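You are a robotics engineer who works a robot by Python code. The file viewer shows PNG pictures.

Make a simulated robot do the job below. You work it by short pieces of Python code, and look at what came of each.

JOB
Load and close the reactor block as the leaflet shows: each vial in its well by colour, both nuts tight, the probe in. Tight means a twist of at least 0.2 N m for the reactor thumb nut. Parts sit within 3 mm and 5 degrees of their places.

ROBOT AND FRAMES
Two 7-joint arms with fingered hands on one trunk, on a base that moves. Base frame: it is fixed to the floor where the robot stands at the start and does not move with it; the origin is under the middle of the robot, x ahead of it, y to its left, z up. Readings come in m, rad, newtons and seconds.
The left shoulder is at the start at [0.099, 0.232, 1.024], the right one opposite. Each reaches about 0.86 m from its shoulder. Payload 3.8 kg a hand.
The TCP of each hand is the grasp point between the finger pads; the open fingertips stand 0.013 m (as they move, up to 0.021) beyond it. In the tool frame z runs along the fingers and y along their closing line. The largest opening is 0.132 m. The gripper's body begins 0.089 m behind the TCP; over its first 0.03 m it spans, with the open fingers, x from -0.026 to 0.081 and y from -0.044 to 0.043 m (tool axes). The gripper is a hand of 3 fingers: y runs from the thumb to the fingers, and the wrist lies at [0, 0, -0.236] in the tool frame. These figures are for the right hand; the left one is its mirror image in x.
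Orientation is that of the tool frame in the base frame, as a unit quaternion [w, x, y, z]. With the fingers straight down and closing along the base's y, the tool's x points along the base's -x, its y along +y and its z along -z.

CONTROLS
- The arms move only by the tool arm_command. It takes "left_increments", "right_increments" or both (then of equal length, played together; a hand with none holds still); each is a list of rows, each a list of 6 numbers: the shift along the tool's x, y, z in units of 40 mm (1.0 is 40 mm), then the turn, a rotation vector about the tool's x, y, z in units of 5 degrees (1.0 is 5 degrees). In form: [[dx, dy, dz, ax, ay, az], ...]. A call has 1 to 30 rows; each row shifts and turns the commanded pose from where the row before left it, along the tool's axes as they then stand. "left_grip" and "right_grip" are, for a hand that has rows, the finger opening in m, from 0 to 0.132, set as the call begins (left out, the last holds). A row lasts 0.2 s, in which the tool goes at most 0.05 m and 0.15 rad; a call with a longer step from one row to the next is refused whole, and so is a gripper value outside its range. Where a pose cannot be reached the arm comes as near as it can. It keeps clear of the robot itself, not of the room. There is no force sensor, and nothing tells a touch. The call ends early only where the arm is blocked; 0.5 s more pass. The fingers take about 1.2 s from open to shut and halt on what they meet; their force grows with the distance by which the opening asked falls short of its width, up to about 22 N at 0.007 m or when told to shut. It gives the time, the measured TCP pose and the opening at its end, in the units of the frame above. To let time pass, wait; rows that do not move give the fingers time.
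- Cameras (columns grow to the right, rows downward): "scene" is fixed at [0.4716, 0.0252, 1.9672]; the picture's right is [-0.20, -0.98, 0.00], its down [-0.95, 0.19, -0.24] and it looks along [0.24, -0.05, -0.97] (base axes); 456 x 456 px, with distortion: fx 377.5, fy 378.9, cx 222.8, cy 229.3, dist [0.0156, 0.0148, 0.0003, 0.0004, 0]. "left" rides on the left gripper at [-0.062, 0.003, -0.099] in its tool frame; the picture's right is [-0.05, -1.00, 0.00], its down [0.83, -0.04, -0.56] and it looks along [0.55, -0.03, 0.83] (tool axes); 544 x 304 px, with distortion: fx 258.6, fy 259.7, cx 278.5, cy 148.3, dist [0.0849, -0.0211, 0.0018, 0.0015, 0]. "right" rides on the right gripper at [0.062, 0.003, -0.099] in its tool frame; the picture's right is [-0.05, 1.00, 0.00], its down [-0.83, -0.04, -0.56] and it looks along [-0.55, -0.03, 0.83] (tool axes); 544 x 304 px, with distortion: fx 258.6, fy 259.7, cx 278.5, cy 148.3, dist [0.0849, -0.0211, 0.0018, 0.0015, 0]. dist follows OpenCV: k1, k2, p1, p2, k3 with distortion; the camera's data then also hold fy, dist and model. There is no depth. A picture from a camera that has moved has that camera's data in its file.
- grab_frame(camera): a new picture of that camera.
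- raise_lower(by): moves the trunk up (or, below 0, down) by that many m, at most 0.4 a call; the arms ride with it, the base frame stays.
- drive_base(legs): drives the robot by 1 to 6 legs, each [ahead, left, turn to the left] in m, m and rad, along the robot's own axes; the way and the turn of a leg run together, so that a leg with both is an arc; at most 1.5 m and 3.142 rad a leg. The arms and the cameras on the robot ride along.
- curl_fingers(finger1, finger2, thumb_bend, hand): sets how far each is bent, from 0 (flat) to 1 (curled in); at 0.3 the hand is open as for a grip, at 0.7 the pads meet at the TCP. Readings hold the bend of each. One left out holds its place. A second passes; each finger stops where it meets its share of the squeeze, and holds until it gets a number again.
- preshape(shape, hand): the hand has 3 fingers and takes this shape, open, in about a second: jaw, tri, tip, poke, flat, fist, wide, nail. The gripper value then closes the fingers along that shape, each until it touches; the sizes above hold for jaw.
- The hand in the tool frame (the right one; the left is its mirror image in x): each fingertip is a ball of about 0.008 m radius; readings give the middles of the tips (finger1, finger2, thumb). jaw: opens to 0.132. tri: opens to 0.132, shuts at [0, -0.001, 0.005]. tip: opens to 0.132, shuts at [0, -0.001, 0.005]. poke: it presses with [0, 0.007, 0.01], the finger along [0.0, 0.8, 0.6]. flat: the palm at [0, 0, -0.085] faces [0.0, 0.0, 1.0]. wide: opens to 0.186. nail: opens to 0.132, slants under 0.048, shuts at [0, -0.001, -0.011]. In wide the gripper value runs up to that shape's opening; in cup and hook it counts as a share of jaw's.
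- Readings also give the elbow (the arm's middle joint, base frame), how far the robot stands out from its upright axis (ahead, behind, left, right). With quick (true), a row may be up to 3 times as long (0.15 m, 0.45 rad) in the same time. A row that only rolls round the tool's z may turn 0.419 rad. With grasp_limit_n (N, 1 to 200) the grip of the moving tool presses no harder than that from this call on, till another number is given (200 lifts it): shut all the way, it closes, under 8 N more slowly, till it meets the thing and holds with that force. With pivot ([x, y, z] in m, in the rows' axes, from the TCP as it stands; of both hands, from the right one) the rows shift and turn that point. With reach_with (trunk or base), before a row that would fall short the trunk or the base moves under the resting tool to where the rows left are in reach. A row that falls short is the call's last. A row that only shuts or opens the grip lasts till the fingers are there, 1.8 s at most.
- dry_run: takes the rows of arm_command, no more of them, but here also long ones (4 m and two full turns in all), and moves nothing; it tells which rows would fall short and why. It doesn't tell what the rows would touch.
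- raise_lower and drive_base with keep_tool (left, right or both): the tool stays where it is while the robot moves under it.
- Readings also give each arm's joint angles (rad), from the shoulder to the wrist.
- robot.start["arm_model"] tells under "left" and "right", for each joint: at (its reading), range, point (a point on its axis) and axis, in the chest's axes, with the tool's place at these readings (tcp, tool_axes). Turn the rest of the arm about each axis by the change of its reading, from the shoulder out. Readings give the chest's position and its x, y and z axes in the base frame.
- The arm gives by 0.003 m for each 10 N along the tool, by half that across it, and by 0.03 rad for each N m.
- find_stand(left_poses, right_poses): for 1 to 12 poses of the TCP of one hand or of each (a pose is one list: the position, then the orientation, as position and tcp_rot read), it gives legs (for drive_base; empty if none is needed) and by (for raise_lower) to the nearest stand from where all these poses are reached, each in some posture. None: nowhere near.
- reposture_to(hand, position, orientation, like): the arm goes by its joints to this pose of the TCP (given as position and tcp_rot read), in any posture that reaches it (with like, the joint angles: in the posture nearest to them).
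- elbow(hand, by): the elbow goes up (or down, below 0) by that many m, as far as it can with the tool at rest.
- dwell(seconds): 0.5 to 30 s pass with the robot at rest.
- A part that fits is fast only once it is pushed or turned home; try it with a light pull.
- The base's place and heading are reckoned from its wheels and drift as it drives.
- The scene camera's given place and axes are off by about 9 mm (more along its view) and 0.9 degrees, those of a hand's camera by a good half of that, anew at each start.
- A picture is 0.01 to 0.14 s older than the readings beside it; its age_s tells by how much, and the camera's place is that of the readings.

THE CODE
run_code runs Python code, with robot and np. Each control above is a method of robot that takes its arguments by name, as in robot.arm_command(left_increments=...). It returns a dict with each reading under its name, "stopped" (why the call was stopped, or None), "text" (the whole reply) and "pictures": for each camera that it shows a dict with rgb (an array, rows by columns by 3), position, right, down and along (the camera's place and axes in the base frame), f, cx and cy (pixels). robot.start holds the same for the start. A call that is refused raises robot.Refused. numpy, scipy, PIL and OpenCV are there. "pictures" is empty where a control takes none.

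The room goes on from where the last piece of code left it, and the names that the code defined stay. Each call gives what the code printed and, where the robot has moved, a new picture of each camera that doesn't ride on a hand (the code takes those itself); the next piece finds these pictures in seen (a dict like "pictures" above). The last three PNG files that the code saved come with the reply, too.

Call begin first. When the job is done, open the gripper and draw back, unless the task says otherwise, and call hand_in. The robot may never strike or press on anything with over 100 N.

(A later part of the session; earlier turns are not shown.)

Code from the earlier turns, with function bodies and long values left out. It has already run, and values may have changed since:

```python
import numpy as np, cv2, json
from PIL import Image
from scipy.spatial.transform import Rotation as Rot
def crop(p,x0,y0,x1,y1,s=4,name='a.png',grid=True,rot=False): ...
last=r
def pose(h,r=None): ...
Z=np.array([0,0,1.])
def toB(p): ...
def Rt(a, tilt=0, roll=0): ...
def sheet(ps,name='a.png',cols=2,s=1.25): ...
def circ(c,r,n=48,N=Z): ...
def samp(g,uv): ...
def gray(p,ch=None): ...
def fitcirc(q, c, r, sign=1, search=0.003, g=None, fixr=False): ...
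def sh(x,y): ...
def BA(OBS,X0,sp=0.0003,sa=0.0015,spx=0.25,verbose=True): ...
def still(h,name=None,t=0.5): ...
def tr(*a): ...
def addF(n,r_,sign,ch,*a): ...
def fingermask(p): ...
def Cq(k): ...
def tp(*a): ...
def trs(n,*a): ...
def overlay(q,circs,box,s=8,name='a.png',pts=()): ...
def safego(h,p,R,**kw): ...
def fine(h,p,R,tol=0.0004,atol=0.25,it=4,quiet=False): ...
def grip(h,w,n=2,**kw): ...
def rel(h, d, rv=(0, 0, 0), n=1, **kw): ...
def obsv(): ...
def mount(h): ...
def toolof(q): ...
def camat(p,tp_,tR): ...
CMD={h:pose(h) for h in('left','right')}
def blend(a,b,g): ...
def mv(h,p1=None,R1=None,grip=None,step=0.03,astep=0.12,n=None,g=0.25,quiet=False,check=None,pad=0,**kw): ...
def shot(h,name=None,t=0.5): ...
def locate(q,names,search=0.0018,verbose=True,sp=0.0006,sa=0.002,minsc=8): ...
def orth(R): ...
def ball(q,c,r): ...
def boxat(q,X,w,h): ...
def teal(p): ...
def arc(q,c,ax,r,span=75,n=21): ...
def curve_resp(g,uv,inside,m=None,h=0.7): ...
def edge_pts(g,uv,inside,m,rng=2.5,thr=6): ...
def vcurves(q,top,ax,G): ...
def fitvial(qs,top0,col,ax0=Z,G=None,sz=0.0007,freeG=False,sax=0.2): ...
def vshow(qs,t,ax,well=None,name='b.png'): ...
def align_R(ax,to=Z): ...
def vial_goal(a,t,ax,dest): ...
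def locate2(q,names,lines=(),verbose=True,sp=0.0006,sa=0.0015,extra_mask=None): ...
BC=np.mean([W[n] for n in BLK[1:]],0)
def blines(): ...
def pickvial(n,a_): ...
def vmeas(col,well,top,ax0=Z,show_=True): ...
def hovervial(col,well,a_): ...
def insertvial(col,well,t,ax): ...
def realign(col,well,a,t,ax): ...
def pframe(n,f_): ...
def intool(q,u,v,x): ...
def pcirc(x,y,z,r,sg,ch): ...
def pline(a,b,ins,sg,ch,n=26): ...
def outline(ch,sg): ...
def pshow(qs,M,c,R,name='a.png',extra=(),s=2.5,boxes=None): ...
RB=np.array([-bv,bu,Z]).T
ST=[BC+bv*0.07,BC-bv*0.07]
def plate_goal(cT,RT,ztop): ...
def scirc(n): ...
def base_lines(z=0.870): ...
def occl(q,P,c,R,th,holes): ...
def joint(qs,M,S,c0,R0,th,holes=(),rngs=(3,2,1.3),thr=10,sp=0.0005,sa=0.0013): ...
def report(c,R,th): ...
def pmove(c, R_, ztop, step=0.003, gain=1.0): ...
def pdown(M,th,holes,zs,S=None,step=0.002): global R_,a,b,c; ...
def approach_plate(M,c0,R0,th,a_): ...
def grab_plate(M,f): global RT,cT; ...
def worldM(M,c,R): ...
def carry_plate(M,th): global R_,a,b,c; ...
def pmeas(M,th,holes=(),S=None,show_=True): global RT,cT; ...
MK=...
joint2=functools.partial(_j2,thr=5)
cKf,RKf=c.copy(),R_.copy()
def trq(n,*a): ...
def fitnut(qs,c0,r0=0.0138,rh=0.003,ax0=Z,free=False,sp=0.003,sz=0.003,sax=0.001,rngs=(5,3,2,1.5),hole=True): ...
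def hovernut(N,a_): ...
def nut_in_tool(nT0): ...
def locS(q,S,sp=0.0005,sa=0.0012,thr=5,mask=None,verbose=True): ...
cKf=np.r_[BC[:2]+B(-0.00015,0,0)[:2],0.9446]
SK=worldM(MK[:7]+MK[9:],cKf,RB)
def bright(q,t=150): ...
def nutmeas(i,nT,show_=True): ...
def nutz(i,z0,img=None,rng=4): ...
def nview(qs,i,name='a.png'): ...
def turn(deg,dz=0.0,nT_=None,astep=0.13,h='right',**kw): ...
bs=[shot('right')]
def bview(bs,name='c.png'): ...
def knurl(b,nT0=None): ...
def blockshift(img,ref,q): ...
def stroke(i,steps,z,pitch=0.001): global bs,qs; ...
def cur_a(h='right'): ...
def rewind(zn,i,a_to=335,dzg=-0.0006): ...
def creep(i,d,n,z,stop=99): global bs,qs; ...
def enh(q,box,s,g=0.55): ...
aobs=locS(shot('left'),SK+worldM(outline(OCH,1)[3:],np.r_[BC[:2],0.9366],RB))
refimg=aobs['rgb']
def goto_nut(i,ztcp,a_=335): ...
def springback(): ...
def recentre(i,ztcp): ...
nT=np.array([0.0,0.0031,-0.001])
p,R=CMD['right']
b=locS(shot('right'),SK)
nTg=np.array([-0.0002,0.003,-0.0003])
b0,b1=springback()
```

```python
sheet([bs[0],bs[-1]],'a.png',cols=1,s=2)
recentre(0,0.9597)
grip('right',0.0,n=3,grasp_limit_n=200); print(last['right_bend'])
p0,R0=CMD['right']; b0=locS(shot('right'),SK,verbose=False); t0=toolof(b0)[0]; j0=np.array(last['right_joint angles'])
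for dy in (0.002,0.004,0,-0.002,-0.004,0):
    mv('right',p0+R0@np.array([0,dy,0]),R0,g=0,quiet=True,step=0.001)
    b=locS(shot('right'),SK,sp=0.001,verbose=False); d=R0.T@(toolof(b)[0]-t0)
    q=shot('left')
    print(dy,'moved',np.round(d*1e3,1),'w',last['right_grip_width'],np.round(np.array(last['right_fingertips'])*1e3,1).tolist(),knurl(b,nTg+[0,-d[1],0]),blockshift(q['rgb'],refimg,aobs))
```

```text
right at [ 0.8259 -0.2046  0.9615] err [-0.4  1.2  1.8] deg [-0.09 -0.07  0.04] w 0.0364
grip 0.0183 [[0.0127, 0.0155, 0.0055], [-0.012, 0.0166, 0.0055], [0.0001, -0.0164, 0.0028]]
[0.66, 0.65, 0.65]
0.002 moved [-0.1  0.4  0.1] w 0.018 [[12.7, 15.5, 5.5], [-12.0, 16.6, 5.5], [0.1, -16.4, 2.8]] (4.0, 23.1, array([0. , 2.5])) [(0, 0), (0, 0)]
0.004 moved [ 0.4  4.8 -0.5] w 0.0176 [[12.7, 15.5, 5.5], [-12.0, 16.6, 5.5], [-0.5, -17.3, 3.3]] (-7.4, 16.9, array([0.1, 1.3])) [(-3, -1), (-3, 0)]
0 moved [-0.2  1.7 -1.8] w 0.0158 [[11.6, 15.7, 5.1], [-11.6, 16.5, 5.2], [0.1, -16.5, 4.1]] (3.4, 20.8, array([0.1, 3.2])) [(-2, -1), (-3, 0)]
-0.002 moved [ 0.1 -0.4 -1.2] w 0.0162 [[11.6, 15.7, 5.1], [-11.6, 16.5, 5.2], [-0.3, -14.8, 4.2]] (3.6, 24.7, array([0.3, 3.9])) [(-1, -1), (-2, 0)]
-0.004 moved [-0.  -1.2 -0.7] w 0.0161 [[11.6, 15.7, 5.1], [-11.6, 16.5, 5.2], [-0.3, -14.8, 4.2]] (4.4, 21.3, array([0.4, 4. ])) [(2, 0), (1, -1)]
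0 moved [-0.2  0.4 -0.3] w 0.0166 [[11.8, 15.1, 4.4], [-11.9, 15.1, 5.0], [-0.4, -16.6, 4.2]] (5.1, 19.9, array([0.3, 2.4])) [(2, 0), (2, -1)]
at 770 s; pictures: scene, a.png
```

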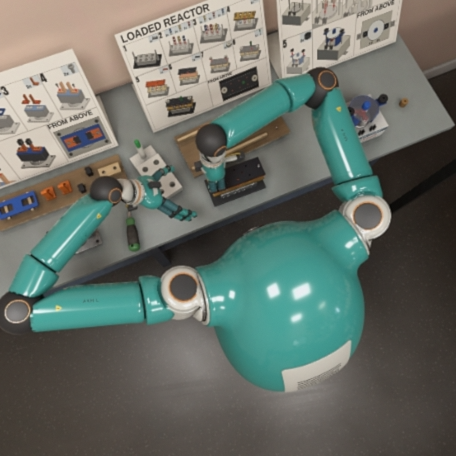

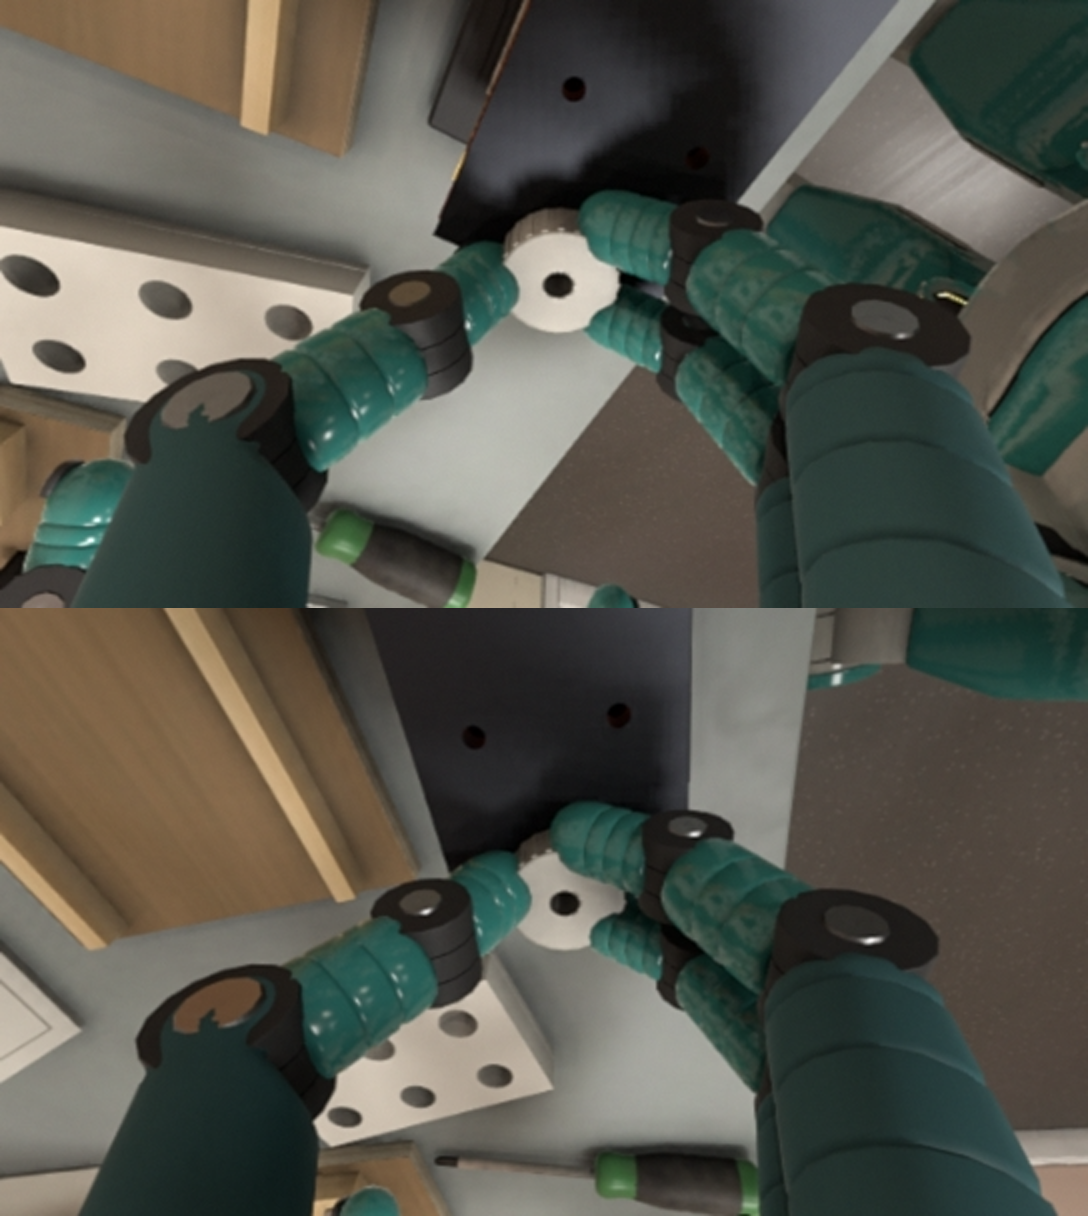

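```python
grip('right',0.036,n=2)
p,R=CMD['right']; mv('right',p+Z*0.03,R,step=0.01,g=0.5,quiet=True)
turn(cur_a()-90,astep=0.145)
def block_pose(show_=True):
    # planar pose of the lid from both cameras
    global cKf,RKf,SK,ST
    a=dict(aobs); a['rgb']=shot('left')['rgb']; b=shot('right')
    c,R_,(a,b)=joint2([a,b],MK[:7]+MK[9:],cKf,RKf,[(0.0002,0.0004),(0.0004,0.001)],rngs=(6,4,2,1.3))
    e=R_[:,0]*[1,1,0]; e/=np.linalg.norm(e); RKf=np.array([e,np.cross(Z,e),Z]).T; cKf=np.r_[c[:2],0.9446]
    SK=worldM(MK[:7]+MK[9:],cKf,RKf); ST=[np.r_[(cKf+RKf@[x,0,0])[:2],0.9503] for x in(-.07,.07)]
    print('lid shift mm',np.round(toB(c-BC)[:2]*1e3,2),'z',round(c[2],4),'yaw',round(float(np.degrees(Rot.from_matrix(RKf@RB.T).as_rotvec()[2])),2))
    if show_: pshow([a,b],MK,cKf,RKf,'a.png',s=2)
RKf=RB.copy(); block_pose()
```

```text
grip 0.0371 [[0.0119, 0.0254, 0.0044], [-0.0119, 0.026, 0.004], [0.0001, -0.0269, 0.0037]]
turn 173.95722581398456 a 90.1 err [-0.   0.7 -0.4] [-0.03 -0.05 -0.15] w 0.0371 j7 1.662
joint2 [(0, 0, 78), (0, 1, 132), (1, 0, 62), (1, 1, 224)] med 0.1 [ 0.1  0.   0.  -0.   0.1  0.  -0.6 -0.   0.   0.  -0.4  0.   0.  -0.4  0.1 -0.1]
lid shift mm [0.52 0.89] z 0.9446 yaw -1.34
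at 779 s; pictures: scene, a.png
```

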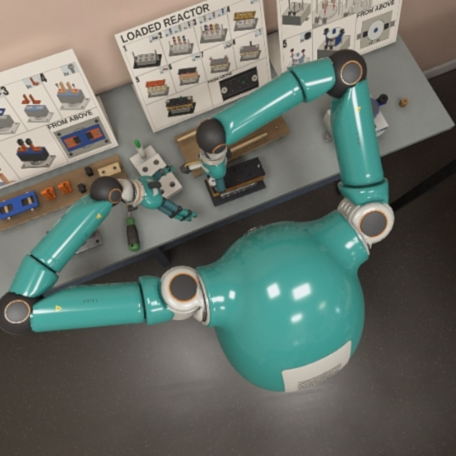

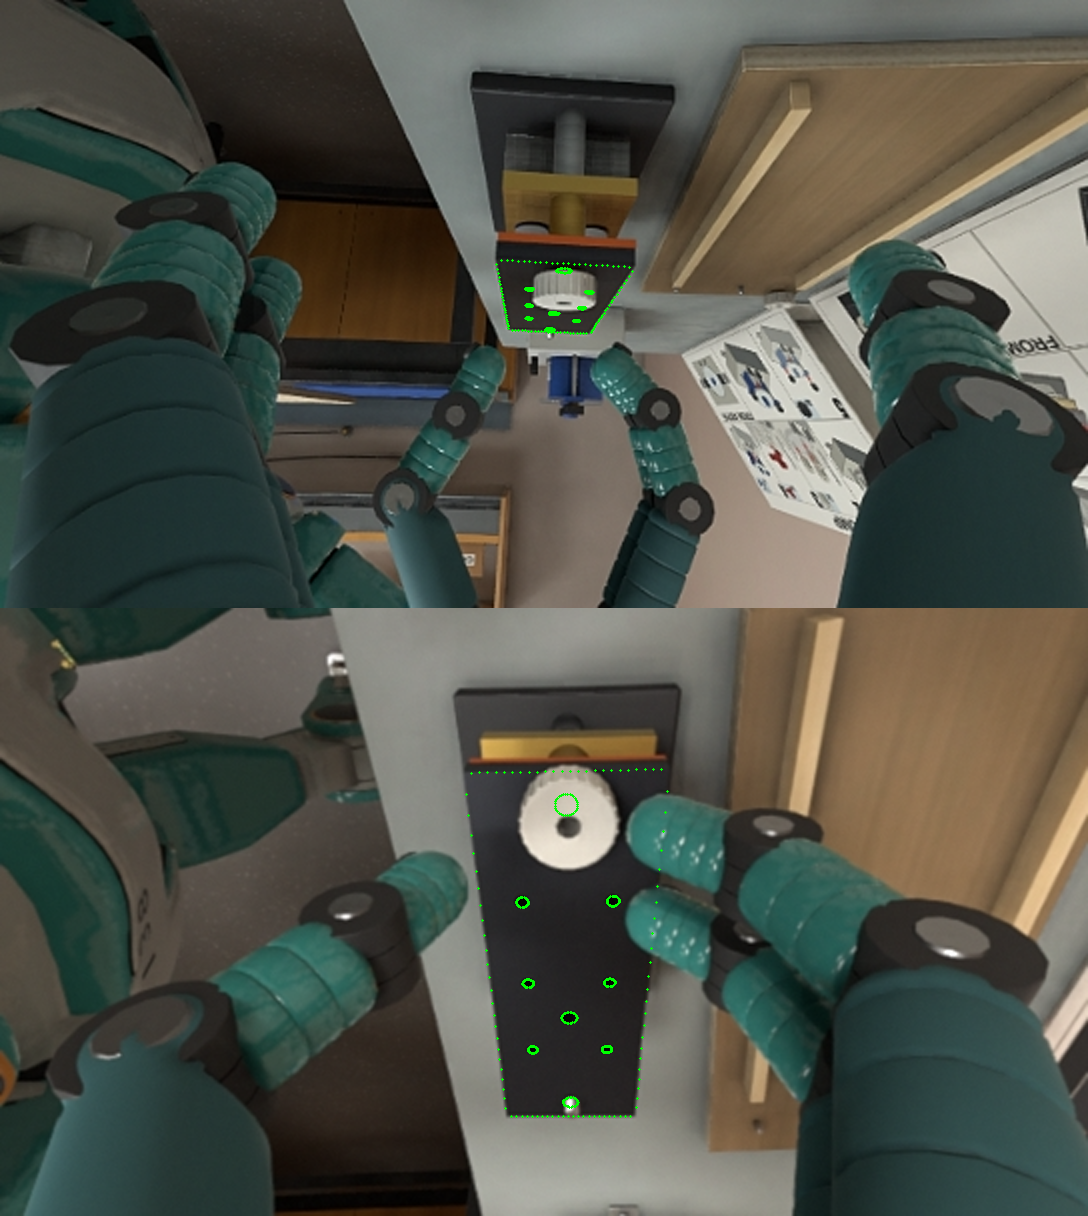

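```python
p,R=CMD['right']; R=Rt(90); mv('right',np.r_[(ST[0]-R@(nT*[1,1,0]))[:2],0.966],R,step=0.008,quiet=True)
recentre(0,0.9605)
grip('right',0.0,n=8,grasp_limit_n=200)
p0,R0=CMD['right']; b0=locS(shot('right'),SK,verbose=False); t0=toolof(b0)[0]; print(t0[2]); qs=[]
for dz in (0,-0.0015,-0.003,-0.0045,-0.006,-0.0075,-0.003,0):
    mv('right',p0+Z*dz,R0,g=0,quiet=True,step=0.001)
    b=locS(shot('right'),SK,sp=0.001,verbose=False); d=toB(toolof(b)[0]-t0)
    z_,q=nutz(0,0.9588); qs.append(q)
    print(dz,'moved',np.round(d*1e3,1),'read z',last['right_position'][2],'w',last['right_grip_width'],np.round(np.array(last['right_fingertips'])*1e3,1).tolist())
ims=[crop(q,*boxat(q,ST[0]+Z*0.02,84,80),4,None,grid=False)[::-1,::-1] for q in qs]
Image.fromarray(np.vstack([np.hstack(ims[:4]),np.hstack(ims[4:])])).save('b.png')
```

```text
right at [ 0.8219 -0.205   0.9618] err [-0.4 -0.4  1.3] deg [ 0.04 -0.41  0.06] w 0.0371
grip 0.0188 [[0.0122, 0.0153, 0.0037], [-0.0118, 0.0179, 0.0045], [-0.0001, -0.0157, 0.0033]]
0.9607223515553786
0 moved [ 0.  -0.1 -0.1] read z 0.9614 w 0.0188 [[12.2, 15.3, 3.7], [-11.8, 17.9, 4.5], [-0.1, -15.7, 3.3]]
-0.0015 moved [-0.5 -0.2 -0.9] read z 0.9599 w 0.0182 [[12.2, 15.3, 3.7], [-11.8, 17.9, 4.5], [0.3, -14.5, 2.8]]
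-0.003 moved [-0.4 -0.  -0.9] read z 0.9596 w 0.0182 [[12.2, 15.3, 3.7], [-11.8, 17.9, 4.5], [0.3, -14.5, 2.8]]
-0.0045 moved [-0.4 -0.1 -1.3] read z 0.9594 w 0.0183 [[12.2, 15.3, 3.7], [-11.8, 15.9, 4.0], [0.3, -14.5, 2.8]]
-0.006 moved [-0.4 -0.  -1.8] read z 0.9603 w 0.0182 [[12.2, 15.3, 3.7], [-11.8, 15.9, 4.0], [0.3, -14.5, 2.8]]
-0.0075 moved [-0.5  0.1 -2. ] read z 0.96 w 0.0187 [[12.2, 15.3, 3.7], [-11.8, 15.9, 4.0], [0.3, -14.5, 2.8]]
-0.003 moved [-0.3 -0.  -1.3] read z 0.9607 w 0.0187 [[12.2, 15.3, 3.7], [-11.8, 15.9, 4.0], [0.3, -14.5, 2.8]]
0 moved [-0.3 -0.1 -0.3] read z 0.9605 w 0.0179 [[12.5, 15.7, 5.2], [-11.9, 16.5, 5.1], [0.4, -15.0, 3.1]]
at 799 s; pictures: scene, b.png
```

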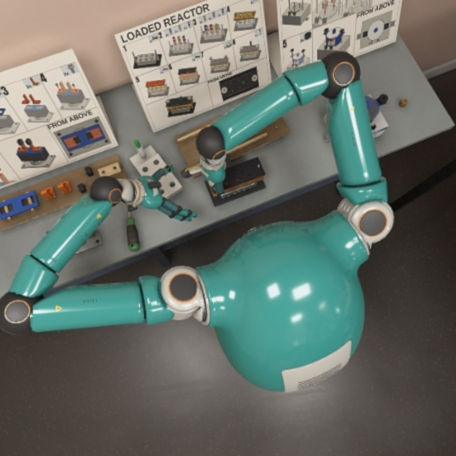

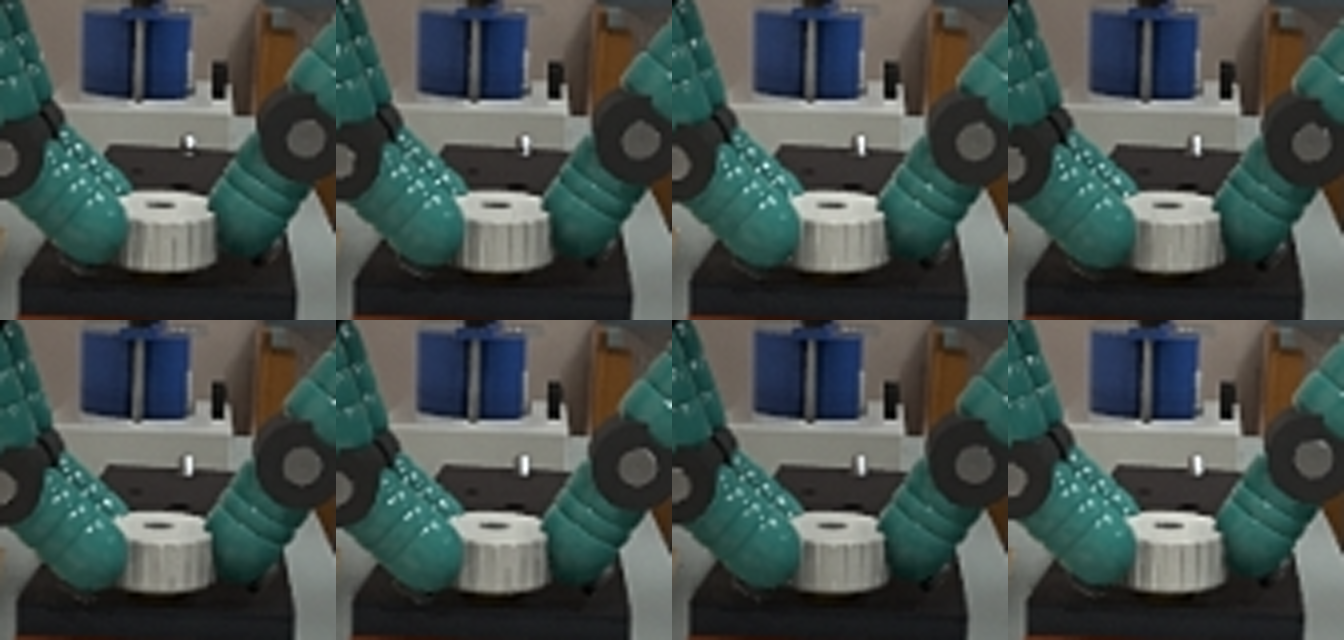

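```python
refimg=shot('left')['rgb']
mv('right',p0-Z*0.007,R0,g=0,quiet=True,step=0.001)
nTg=np.array([-0.0002,0.003,-0.0003])
creep(0,6,9,0.9588,stop=32)
def springback2(dz):
    # take off the twist only by turning back is not possible, so compare joint 7 before and after opening
    j0=np.array(last['right_joint angles']); b0=shot('right')
    p,R=CMD['right']; mv('right',p+Z*dz,R,g=0,quiet=True,step=0.002); j1=np.array(last['right_joint angles'])
    print('after unloading',j1-j0)
    return springback()
b0,b1=springback2(0.006)
```

```text
start (-5.3, 11.5, array([-0.7,  3.2]))
turn 6 a 84.4 err [0.3 0.  5.6] [-0.57  0.06 -0.29] w 0.0192 j7 1.798
   total 6 knurl (4.7, 12.1, array([-1. ,  3.3])) d -5.0 lag 5.0 z 0.9589 block [(0, 0), (0, 0)]
turn 6 a 78.6 err [0.1 0.7 4.4] [-0.57 -0.08 -0.54] w 0.0195 j7 1.883
   total 12 knurl (0.1, 12.4, array([-1.2,  3.7])) d -4.6 lag 9.6 z 0.9589 block [(0, 0), (0, 0)]
turn 6 a 72.6 err [0.1 2.4 4.9] [-0.71  0.29 -0.54] w 0.0195 j7 1.984
   total 18 knurl (-4.8, 16.6, array([-2.2,  3.6])) d -4.9 lag 14.5 z 0.9589 block [(0, 0), (0, 0)]
turn 6 a 66.5 err [1.6 3.6 4.5] [-0.3   0.2  -0.36] w 0.0185 j7 2.079
   total 24 knurl (-6.9, 4.7, array([-0.4,  2. ])) d -2.1 lag 16.6 z 0.9591 block [(0, 0), (0, 0)]
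turn 6 a 60.7 err [1.9 3.7 4.2] [-0.45  0.24 -0.63] w 0.0182 j7 2.173
   total 30 knurl (6.3, 2.4, array([-0.8,  1. ])) d -1.8 lag 18.4 z 0.9591 block [(0, 0), (0, 0)]
turn 6 a 54.4 err [-0.   1.5  3.6] [ 0.1   0.06 -0.28] w 0.0155 j7 2.276
   total 36 knurl (5.0, 4.1, array([-0.5,  1.9])) d -1.3 lag 19.7 z 0.959 block [(-1, 0), (0, 0)]
turn 6 a 48.6 err [-0.1  4.4  4.7] [-0.57  0.07 -0.52] w 0.014 j7 2.365
   total 42 knurl (4.1, 5.0, array([-0.9,  1.2])) d -0.9 lag 20.6 z 0.9589 block [(-1, 0), (0, 0)]
turn 6 a 42.7 err [0.3 3.5 3.6] [-0.31  0.62 -0.62] w 0.0133 j7 2.464
   total 48 knurl (-4.9, 5.5, array([-1.6,  2.3])) d -9.0 lag 29.6 z 0.9591 block [(-1, 0), (0, 0)]
turn 6 a 36.5 err [0.9 3.5 5.6] [-0.42  0.69 -0.42] w 0.0134 j7 2.564
   total 54 knurl (-1.4, 4.0, array([-3.6,  3.8])) d 3.5 lag 26.1 z 0.9592 block [(-1, 0), (-1, 1)]
after unloading [-0.002  0.     0.003  0.     0.005 -0.003 -0.002]
grip 0.0366 [[0.0125, 0.0269, 0.0049], [-0.0117, 0.0259, 0.0048], [-0.0002, -0.0271, 0.004]]
Traceback (most recent call last):
  File "code87", line 6, in springback
    q0=locS(b0,SK,sp=0.001,sa=0.004,verbose=False); q1=dict(q0); q1['rgb']=b1['rgb']; q1=locS(q1,SK,sp=0.001,sa=0.008,verbose=False)
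                                                                                         ~~~~^^^^^^^^^^^^^^^^^^^^^^^^^^^^^^^^^^^^^^^
  File "code74", line 12, in locS
    res=least_squares(f,d,x_scale=1e-3,loss='soft_l1',f_scale=0.5); d=res.x
  File "code74", line 11, in <lambda>
    f=lambda d:np.concatenate([(((proj(C(q,d[:6]),P_)-E_)*N_).sum(1)+d[6+T_]*1e3)/0.8,d[:3]/sp,d[3:6]/sa,d[6:]*1e3/0.4])
                                  ~~~~^^^^^^^^^^^^^^^
  File "code2", line 17, in proj
    return cv2.projectPoints(Xc,np.zeros(3),np.zeros(3),K,d)[0][:,0]
           ~~~~~~~~~~~~~~~~~~~~~~~~~~~~~~~~~~~~~~~~~~~~~~~~~~~~^^^^^
TypeError: 'NoneType' object is not subscriptable
at 820 s; pictures: scene, b.png, c.png
```

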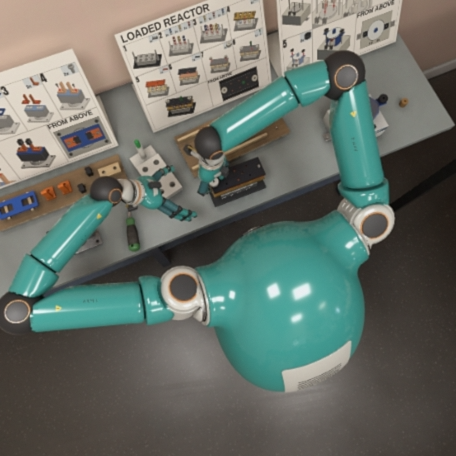

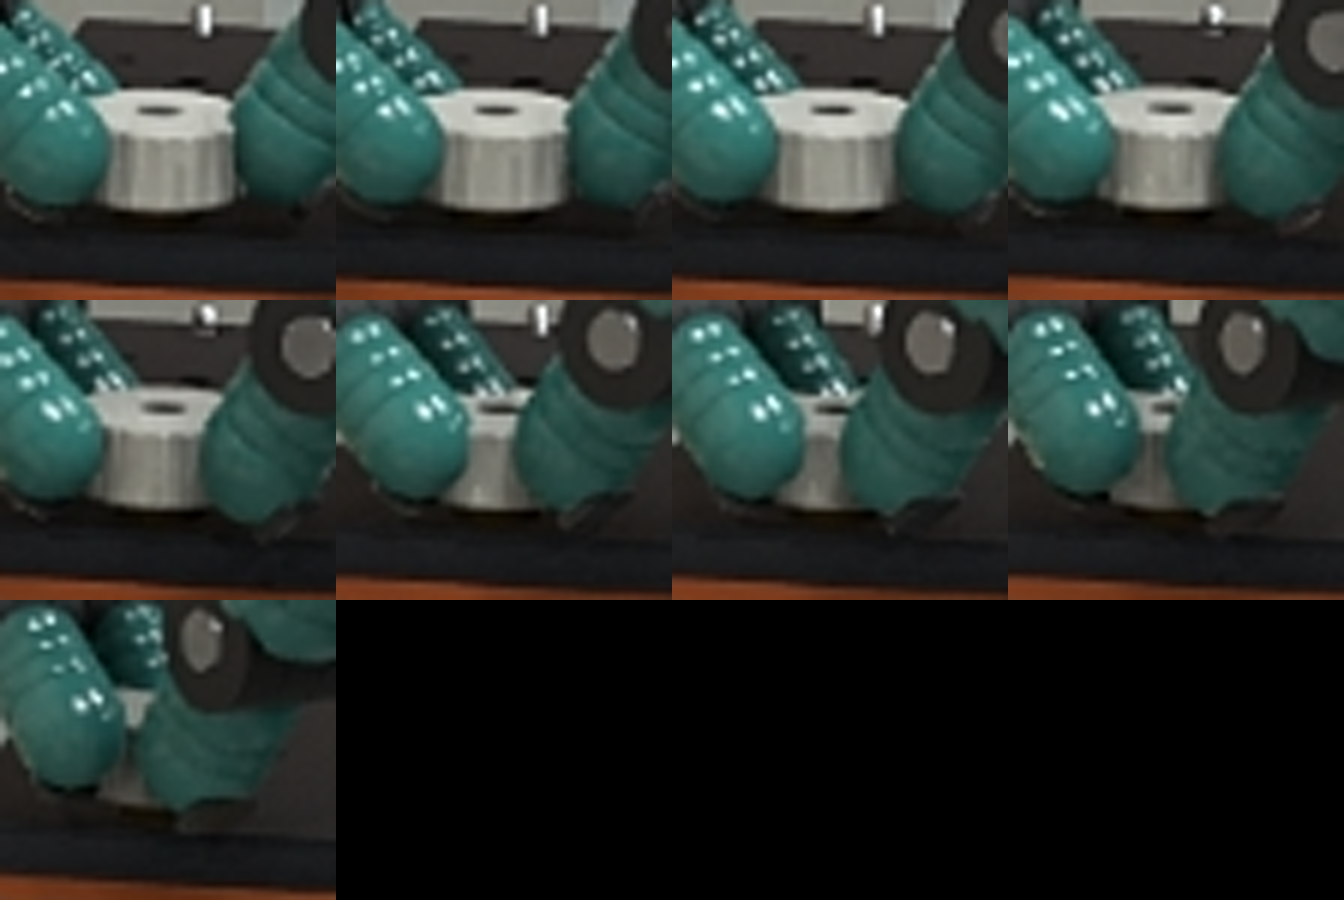

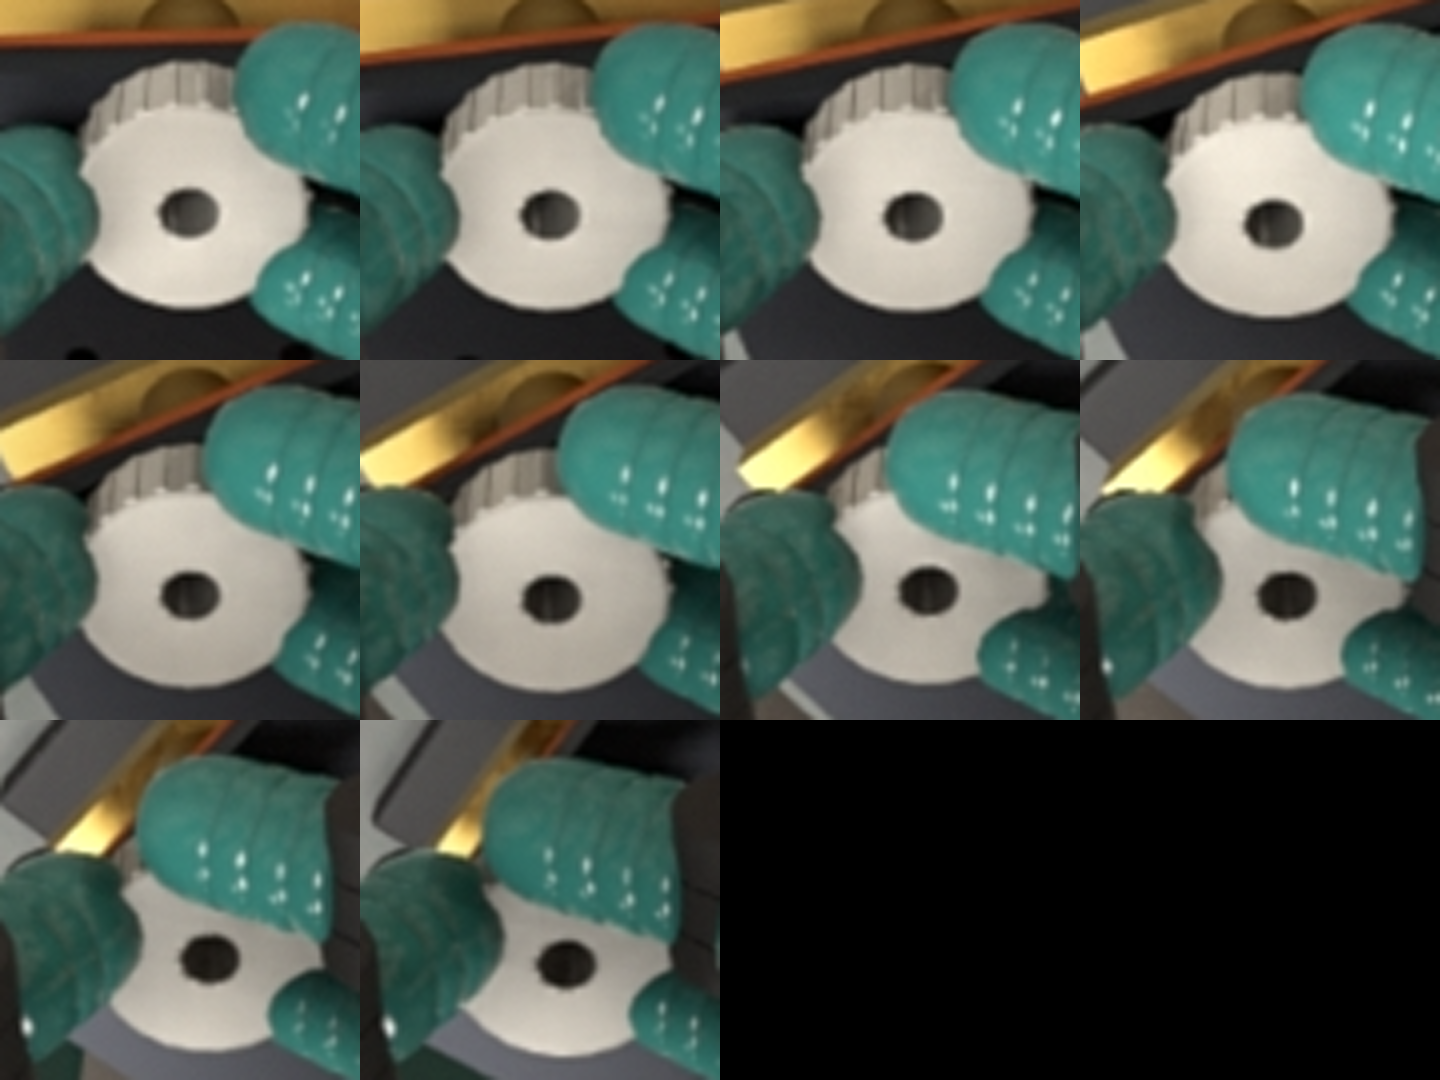

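```python
p,R=CMD['right']; mv('right',p+Z*0.03,R,step=0.01,g=0.7)
turn(cur_a()-90,astep=0.145); block_pose(False)
turn(cur_a()-270,astep=0.145)
R=Rt(270); mv('right',np.r_[(ST[0]-R@(nT*[1,1,0]))[:2],0.966],R,step=0.008,quiet=True)
recentre(0,0.9597); refimg=shot('left')['rgb']
def nut_angle():
    b=shot('right'); q=locS(b,SK,verbose=False); k=knurl(b,nTg); xb=toB(toolof(q)[1][:,0]); a_=np.degrees(np.arctan2(xb[1],xb[0]))
    print('nut phase (cw, mod 15)',round((k[0]-a_)%15,1),k); return b
nut_angle()
for w_ in (0.021,0.017,0.013,0.009): grip('right',w_,n=3,grasp_limit_n=200); print(last['right_bend'])
```

```text
right at [ 0.8238 -0.2004  0.9906] err [0.2 1.7 1.1] deg [-0.2  -0.16 -0.2 ] w 0.0372
turn -54.05264412949741 a 90.1 err [-0.  -0.4 -0.5] [-0.23  0.27 -0.15] w 0.0372 j7 1.676
joint2 [(0, 0, 75), (0, 1, 133), (1, 0, 56), (1, 1, 224)] med 0.1 [-0.   0.1  0.  -0.1 -0.  -0.  -0.  -0.6  0.2  0.4  0.  -0.   0.1 -0.3  0.2 -0.1]
lid shift mm [-0.42  1.22] z 0.9449 yaw -0.87
turn -180.00015274833893 a 270.3 err [-1.5 -1.4  1.2] [ 0.14 -0.2  -0.31] w 0.0372 j7 -1.344
right at [ 0.8263 -0.2059  0.9589] err [-0.6 -1.6 -0.8] deg [0.1  0.23 0.04] w 0.0372
nut phase (cw, mod 15) 13.7 (-1.2, 21.8, array([0.1, 2.4]))
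grip 0.0206 [[0.0115, 0.0176, 0.0054], [-0.0116, 0.0172, 0.0043], [0.0003, -0.0189, 0.0041]]
[0.65, 0.65, 0.64]
grip 0.0198 [[0.0123, 0.0157, 0.0052], [-0.0115, 0.0159, 0.0046], [0.0008, -0.0189, 0.0036]]
[0.65, 0.65, 0.64]
grip 0.019 [[0.0117, 0.0149, 0.0043], [-0.0119, 0.0149, 0.0049], [-0.0002, -0.0171, 0.0029]]
[0.66, 0.66, 0.64]
grip 0.019 [[0.0117, 0.0149, 0.0043], [-0.0119, 0.0149, 0.0049], [-0.0002, -0.0171, 0.0029]]
[0.66, 0.66, 0.64]
at 838 s; pictures: scene
```

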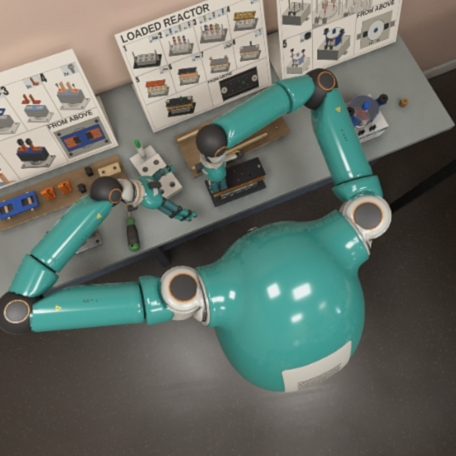

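```python
def springback():
    b0=shot('right'); r0=dict(last)
    grip('right',0.036,n=2); b1=shot('right')
    # rotation of the camera between the two pictures from the far background
    g0=cv2.cvtColor(b0['rgb'],cv2.COLOR_RGB2GRAY); g1=cv2.cvtColor(b1['rgb'],cv2.COLOR_RGB2GRAY)
    m=np.maximum(fingermask(b0),fingermask(b1))
    try:
        q0=locS(b0,SK,sp=0.001,sa=0.004,verbose=False); q1=dict(q0); q1['rgb']=b1['rgb']; q1=locS(q1,SK,sp=0.001,sa=0.008,verbose=False)
        d=np.degrees(Rot.from_matrix(toolof(q0)[1].T@toolof(q1)[1]).as_rotvec()); s_=toolof(q0)[1].T@(toolof(q1)[0]-toolof(q0)[0])*1e3
    except Exception as e: d=s_=np.full(3,np.nan)
    print('spring-back camera deg',np.round(d,2),'Nm',round(np.radians(d[2])/0.03,2),'shift(tool)',np.round(s_,1),'joints',np.array(last['right_joint angles'])-r0['right_joint angles'])
    return b0,b1
grip('right',0.036,n=2); nut_angle()
grip('right',0.012,n=4)
creep(0,6,4,0.9588)
print(last['right_fingertips'],last['right_grip_width'])
b0,b1=springback(); nut_angle();
```

```text
grip 0.0377 [[0.012, 0.0259, 0.0054], [-0.0115, 0.0259, 0.0051], [-0.0002, -0.0266, 0.0032]]
nut phase (cw, mod 15) 13.7 (-1.2, 20.0, array([0.1, 2.3]))
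grip 0.0208 [[0.012, 0.0167, 0.0042], [-0.0118, 0.0163, 0.0046], [-0.0006, -0.0151, 0.0031]]
start (-1.3, 22.2, array([-0.3,  2.7]))
turn 6 a 264.4 err [ 0.3 -1.3  0.1] [-0.16 -0.01 -0.27] w 0.0206 j7 -1.225
   total 6 knurl (-6.0, 25.8, array([-0. ,  2.6])) d -4.7 lag 4.7 z 0.9592 block [(0, 0), (0, 0)]
turn 6 a 258.5 err [ 0.3 -1.2  0. ] [-0.16 -0.16 -0.35] w 0.0205 j7 -1.124
   total 12 knurl (3.6, 19.7, array([-0.2,  2.7])) d -5.4 lag 10.1 z 0.9591 block [(0, 0), (0, 0)]
turn 6 a 252.6 err [-0.9 -1.2 -0.1] [-0.24  0.1  -0.52] w 0.0202 j7 -1.028
   total 18 knurl (-0.8, 22.7, array([-0.4,  2.6])) d -4.4 lag 14.5 z 0.9592 block [(0, 0), (0, 0)]
turn 6 a 246.5 err [-1.5 -1.1  0.3] [-0.39  0.13 -0.34] w 0.0181 j7 -0.918
   total 24 knurl (-7.3, 16.1, array([-1.7,  2.5])) d -6.5 lag 21.0 z 0.9589 block [(0, 0), (0, 0)]
[[0.0125, 0.0137, 0.0038], [-0.012, 0.0168, 0.0051], [0.0003, -0.0172, 0.0026]] 0.0186
grip 0.0346 [[0.0119, 0.0258, 0.0047], [-0.0125, 0.026, 0.0051], [-0.0004, -0.0275, 0.0045]]
spring-back camera deg [-0.18 -0.44  0.22] Nm 0.13 shift(tool) [-1.8  0.3 -0.3] joints [ 0.    -0.004  0.    -0.002 -0.004  0.001  0.005]
nut phase (cw, mod 15) 1.2 (7.1, 17.9, array([0.3, 2.2]))
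at 852 s; pictures: scene, b.png, c.png
```

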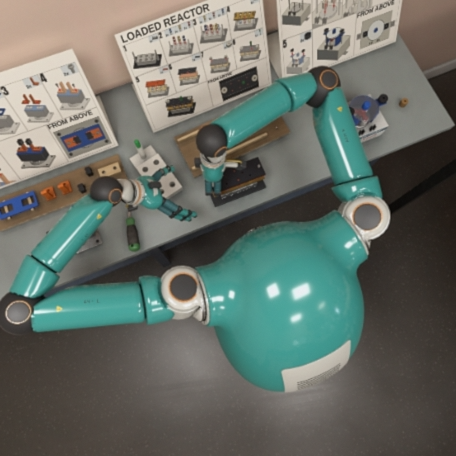

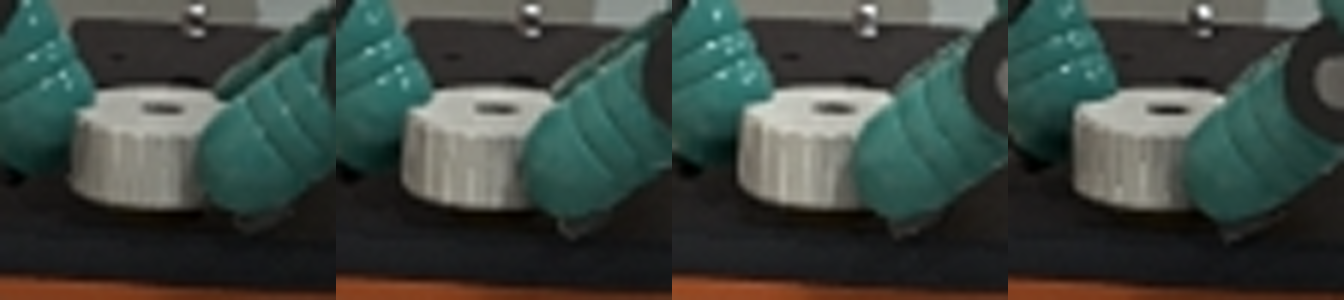

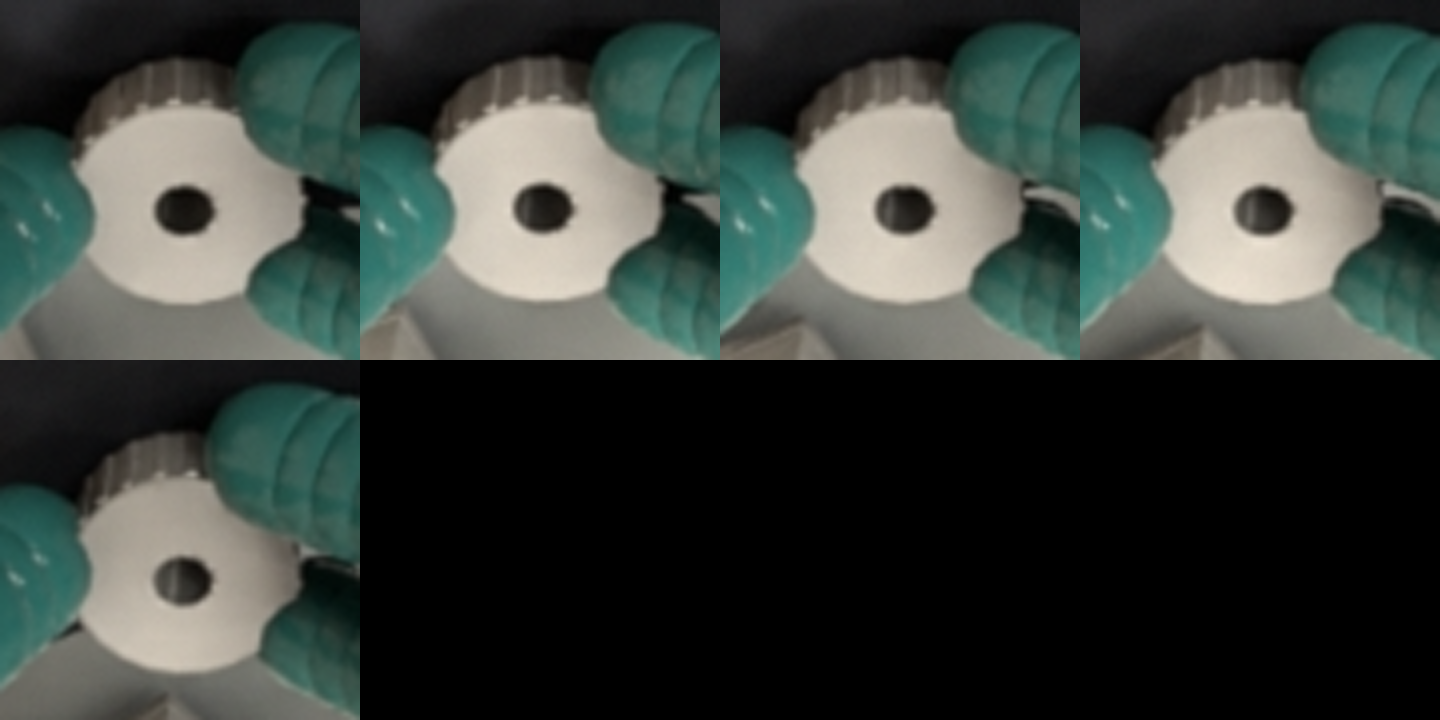

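```python
import inspect
a=shot('left'); b=shot('right')
Image.fromarray(np.vstack([cv2.resize(a['rgb'][::-1,::-1],None,fx=2,fy=2,interpolation=cv2.INTER_CUBIC),cv2.resize(b['rgb'],None,fx=2,fy=2,interpolation=cv2.INTER_CUBIC)])).save('a.png')
s=robot.grab_frame(camera='scene')['pictures']['scene']
Image.fromarray(cv2.resize(s['rgb'],None,fx=2,fy=2,interpolation=cv2.INTER_CUBIC)).save('b.png')
print(last['text'][:3000])
```

```text
t: 853.1
left_position: [0.8286, 0.0518, 0.9749]
left_tcp_rot: [0.229, 0.72, -0.594, 0.276]
left_grip_width: 0.1315
left_shape: jaw
left_bend: [0.3, 0.3, 0.3]
left_fingertips: [[-0.012, 0.0744, 0.0056], [0.0121, 0.0736, 0.0059], [0.0003, -0.0758, 0.0042]]
left_joint angles: [1.941, 1.841, -1.306, 2.389, -0.796, 0.892, 0.796]
left_elbow: [0.5731, 0.4029, 1.1681]
right_position: [0.8485, -0.0471, 0.9611]
right_tcp_rot: [-0.002, -0.621, 0.784, 0.002]
right_grip_width: 0.0346
right_shape: jaw
right_bend: [0.59, 0.59, 0.6]
right_fingertips: [[0.0119, 0.0258, 0.0047], [-0.0125, 0.026, 0.0051], [-0.0004, -0.0275, 0.0045]]
right_joint angles: [2.217, 0.635, -1.201, 1.934, 1.855, -1.634, -0.913]
right_elbow: [0.9497, -0.3274, 1.1675]
trunk travel left (down, up): [-0.38, 0.101]
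robot x, y, heading: [0.5064, -0.155, 0.188]
stands out: [0.467, 0.28, 0.609, 0.317]
chest position: [0.5482, -0.148, 1.076]
chest axes: [[0.8785, 0.1677, -0.4473], [-0.1875, 0.9823, 0.0], [0.4394, 0.0839, 0.8944]]
at 853 s; pictures: scene, a.png, b.png
```

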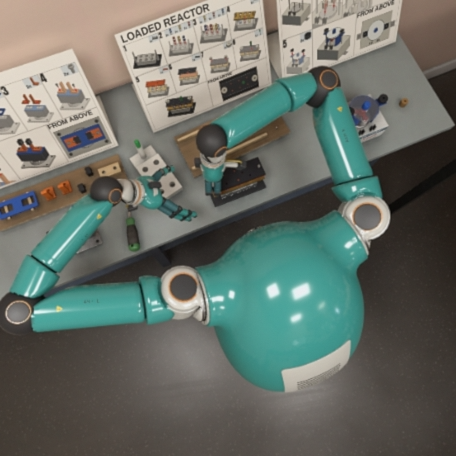

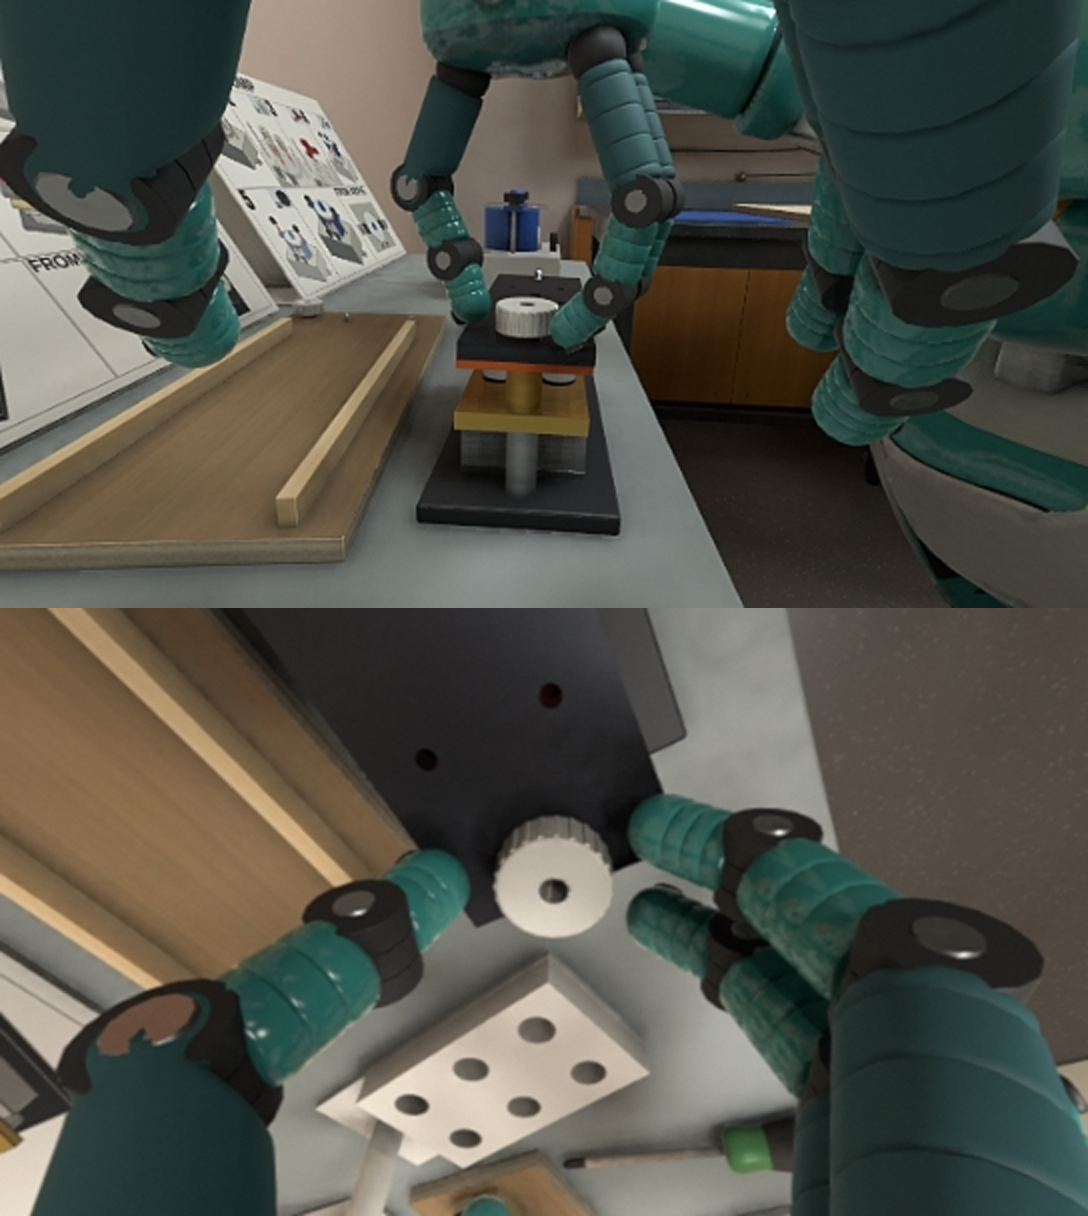

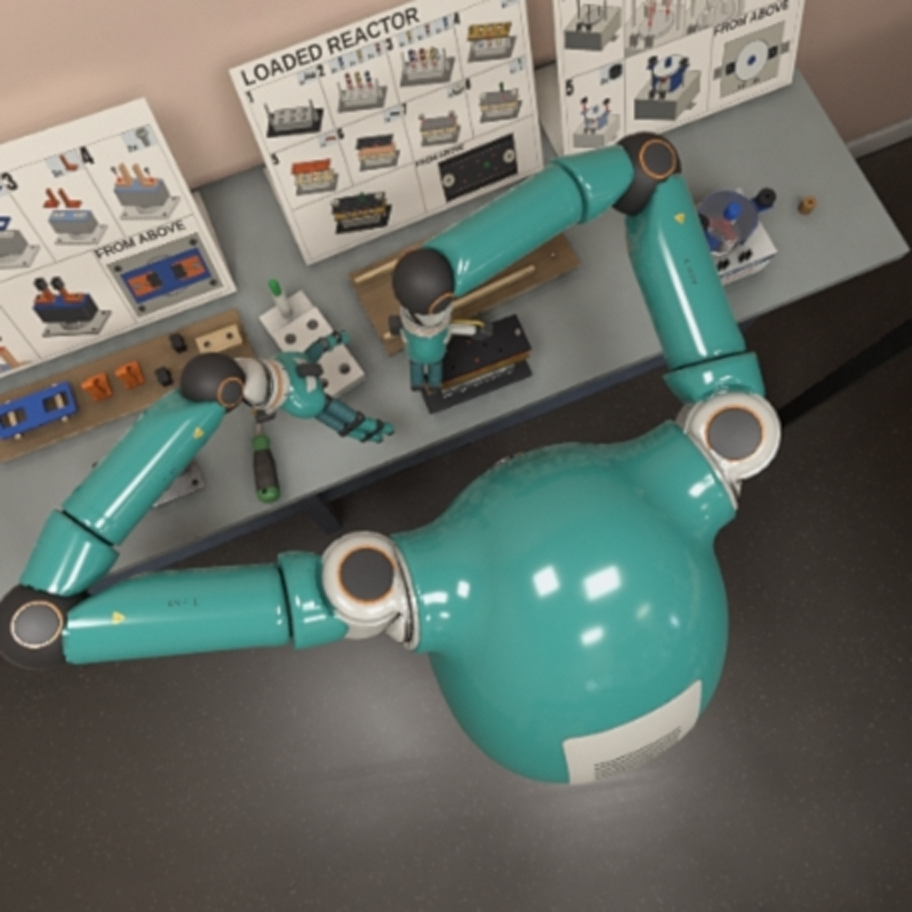

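```python
AM=robot.start['arm_model']
def fkc(h,q):
    m=AM[h]; R=np.array(m['tool_axes']).T; u,_,vt=np.linalg.svd(R); R=u@vt; p=np.array(m['tcp'],float)
    for k in range(6,-1,-1):
        ax=np.array(m['axis'][k]); ax=ax/np.linalg.norm(ax); c=np.array(m['point'][k]); Q=Rot.from_rotvec(ax*(q[k]-m['at'][k])).as_matrix()
        p=c+Q@(p-c); R=Q@R
    return p,R
def fk(h,r=None):
    r=r or last; p,R=fkc(h,r[h+'_joint angles']); Rc=np.array(r['chest axes']).T; u,_,vt=np.linalg.svd(Rc); Rc=u@vt
    return np.array(r['chest position'])+Rc@p,Rc@R
def dev(h='right',ref=None):
    pc,Rc=ref or CMD[h]; out=[]
    for p,R in (fk(h),pose(h)):
        out.append(np.r_[Rc.T@(p-pc)*1e3,Rot.from_matrix(Rc.T@R).as_rotvec()*1e3])
    return out
np.set_printoptions(precision=2,suppress=True,linewidth=200)
print(dev())
grip('right',0.042,n=2)
import io,contextlib
def qturn(*a,**k):
    with contextlib.redirect_stdout(io.StringIO()): return turn(*a,**k)
for d in [-20,5,5,5,5,5,5,5,5,-5,-5,-5,-5]:
    qturn(d); f,m=dev(); print(d,'fk',f,'meas',m,last['chest position'],last['chest axes'][0])
```

```text
[array([ 0.52,  0.79,  0.12, -3.79,  0.36,  0.54]), array([ 1.88,  1.72, -1.4 , -5.62,  0.64,  4.08])]
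grip 0.0401 [[0.0118, 0.0296, 0.0044], [-0.0116, 0.0289, 0.0057], [0.0002, -0.0302, 0.0049]]
-20 fk [ 0.88  0.49  0.05 -7.6  -0.58 -1.09] meas [-0.34  1.33 -1.5  -5.64 -0.35 -2.34] [0.5482, -0.1481, 1.076] [0.8785, 0.1677, -0.4473]
5 fk [ 0.84  0.31  1.21 -7.16  1.91 -2.21] meas [ 0.7   1.41  0.6  -7.09  1.29 -1.89] [0.5479, -0.1483, 1.0783] [0.8806, 0.1681, -0.443]
5 fk [ 1.27 -0.09  0.49 -5.51  0.94  1.75] meas [ 1.51  2.4  -0.5  -5.65  0.15  1.35] [0.5479, -0.1483, 1.0783] [0.8806, 0.1681, -0.4429]
5 fk [ 0.34  0.43  0.78 -6.01  0.6  -3.64] meas [ 1.02  2.13 -0.5  -5.64  0.39 -2.38] [0.5479, -0.1482, 1.0783] [0.8806, 0.1681, -0.4429]
5 fk [ 0.48 -0.11  0.26 -6.14  0.69  0.45] meas [ 0.93  2.05 -0.6  -5.62  0.64  1.27] [0.5478, -0.1483, 1.0783] [0.8807, 0.1681, -0.4429]
5 fk [ 0.66 -0.09  1.12 -5.96  0.3   1.72] meas [ 1.34  1.91 -0.6  -5.59  0.88  2.4 ] [0.5479, -0.1483, 1.0783] [0.8806, 0.1681, -0.4429]
5 fk [ 0.85 -0.62  1.01 -6.82  1.16  0.2 ] meas [ 2.17  0.42 -0.6  -8.88 -1.08 -0.01] [0.5479, -0.1483, 1.0783] [0.8806, 0.1681, -0.443]
5 fk [ 1.85 -0.26  1.08 -5.03  1.63  0.74] meas [ 1.1   1.02  0.3  -6.17 -1.38  2.61] [0.5479, -0.1483, 1.0783] [0.8806, 0.1681, -0.4429]
5 fk [ 1.93 -0.29  0.38 -3.94  2.15  3.76] meas [ 0.88  1.07  0.   -6.23 -1.11  4.9 ] [0.546, -0.1486, 1.0823] [0.8833, 0.1687, -0.4373]
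-5 fk [ 1.64  0.57 -0.41 -6.6   0.99  2.92] meas [ 1.26  0.48 -0.3  -4.46 -0.35  4.33] [0.5463, -0.1485, 1.0819] [0.883, 0.1686, -0.4381]
-5 fk [ 1.65  0.48 -0.21 -3.71  2.05 -0.45] meas [ 1.49 -0.16 -1.1  -3.87  2.23 -0.01] [0.5463, -0.1485, 1.0819] [0.883, 0.1686, -0.4381]
-5 fk [ 0.6   0.09 -0.81 -6.82 -0.63  1.89] meas [ 0.75  1.05 -0.6  -7.21 -0.29  4.02] [0.5463, -0.1485, 1.0819] [0.883, 0.1686, -0.438]
-5 fk [ 1.53 -0.    0.06 -6.15  2.61  6.25] meas [ 1.33  1.54 -0.6  -5.62  0.64  5.64] [0.5464, -0.1485, 1.0819] [0.883, 0.1686, -0.4381]
at 862 s; pictures: scene
```

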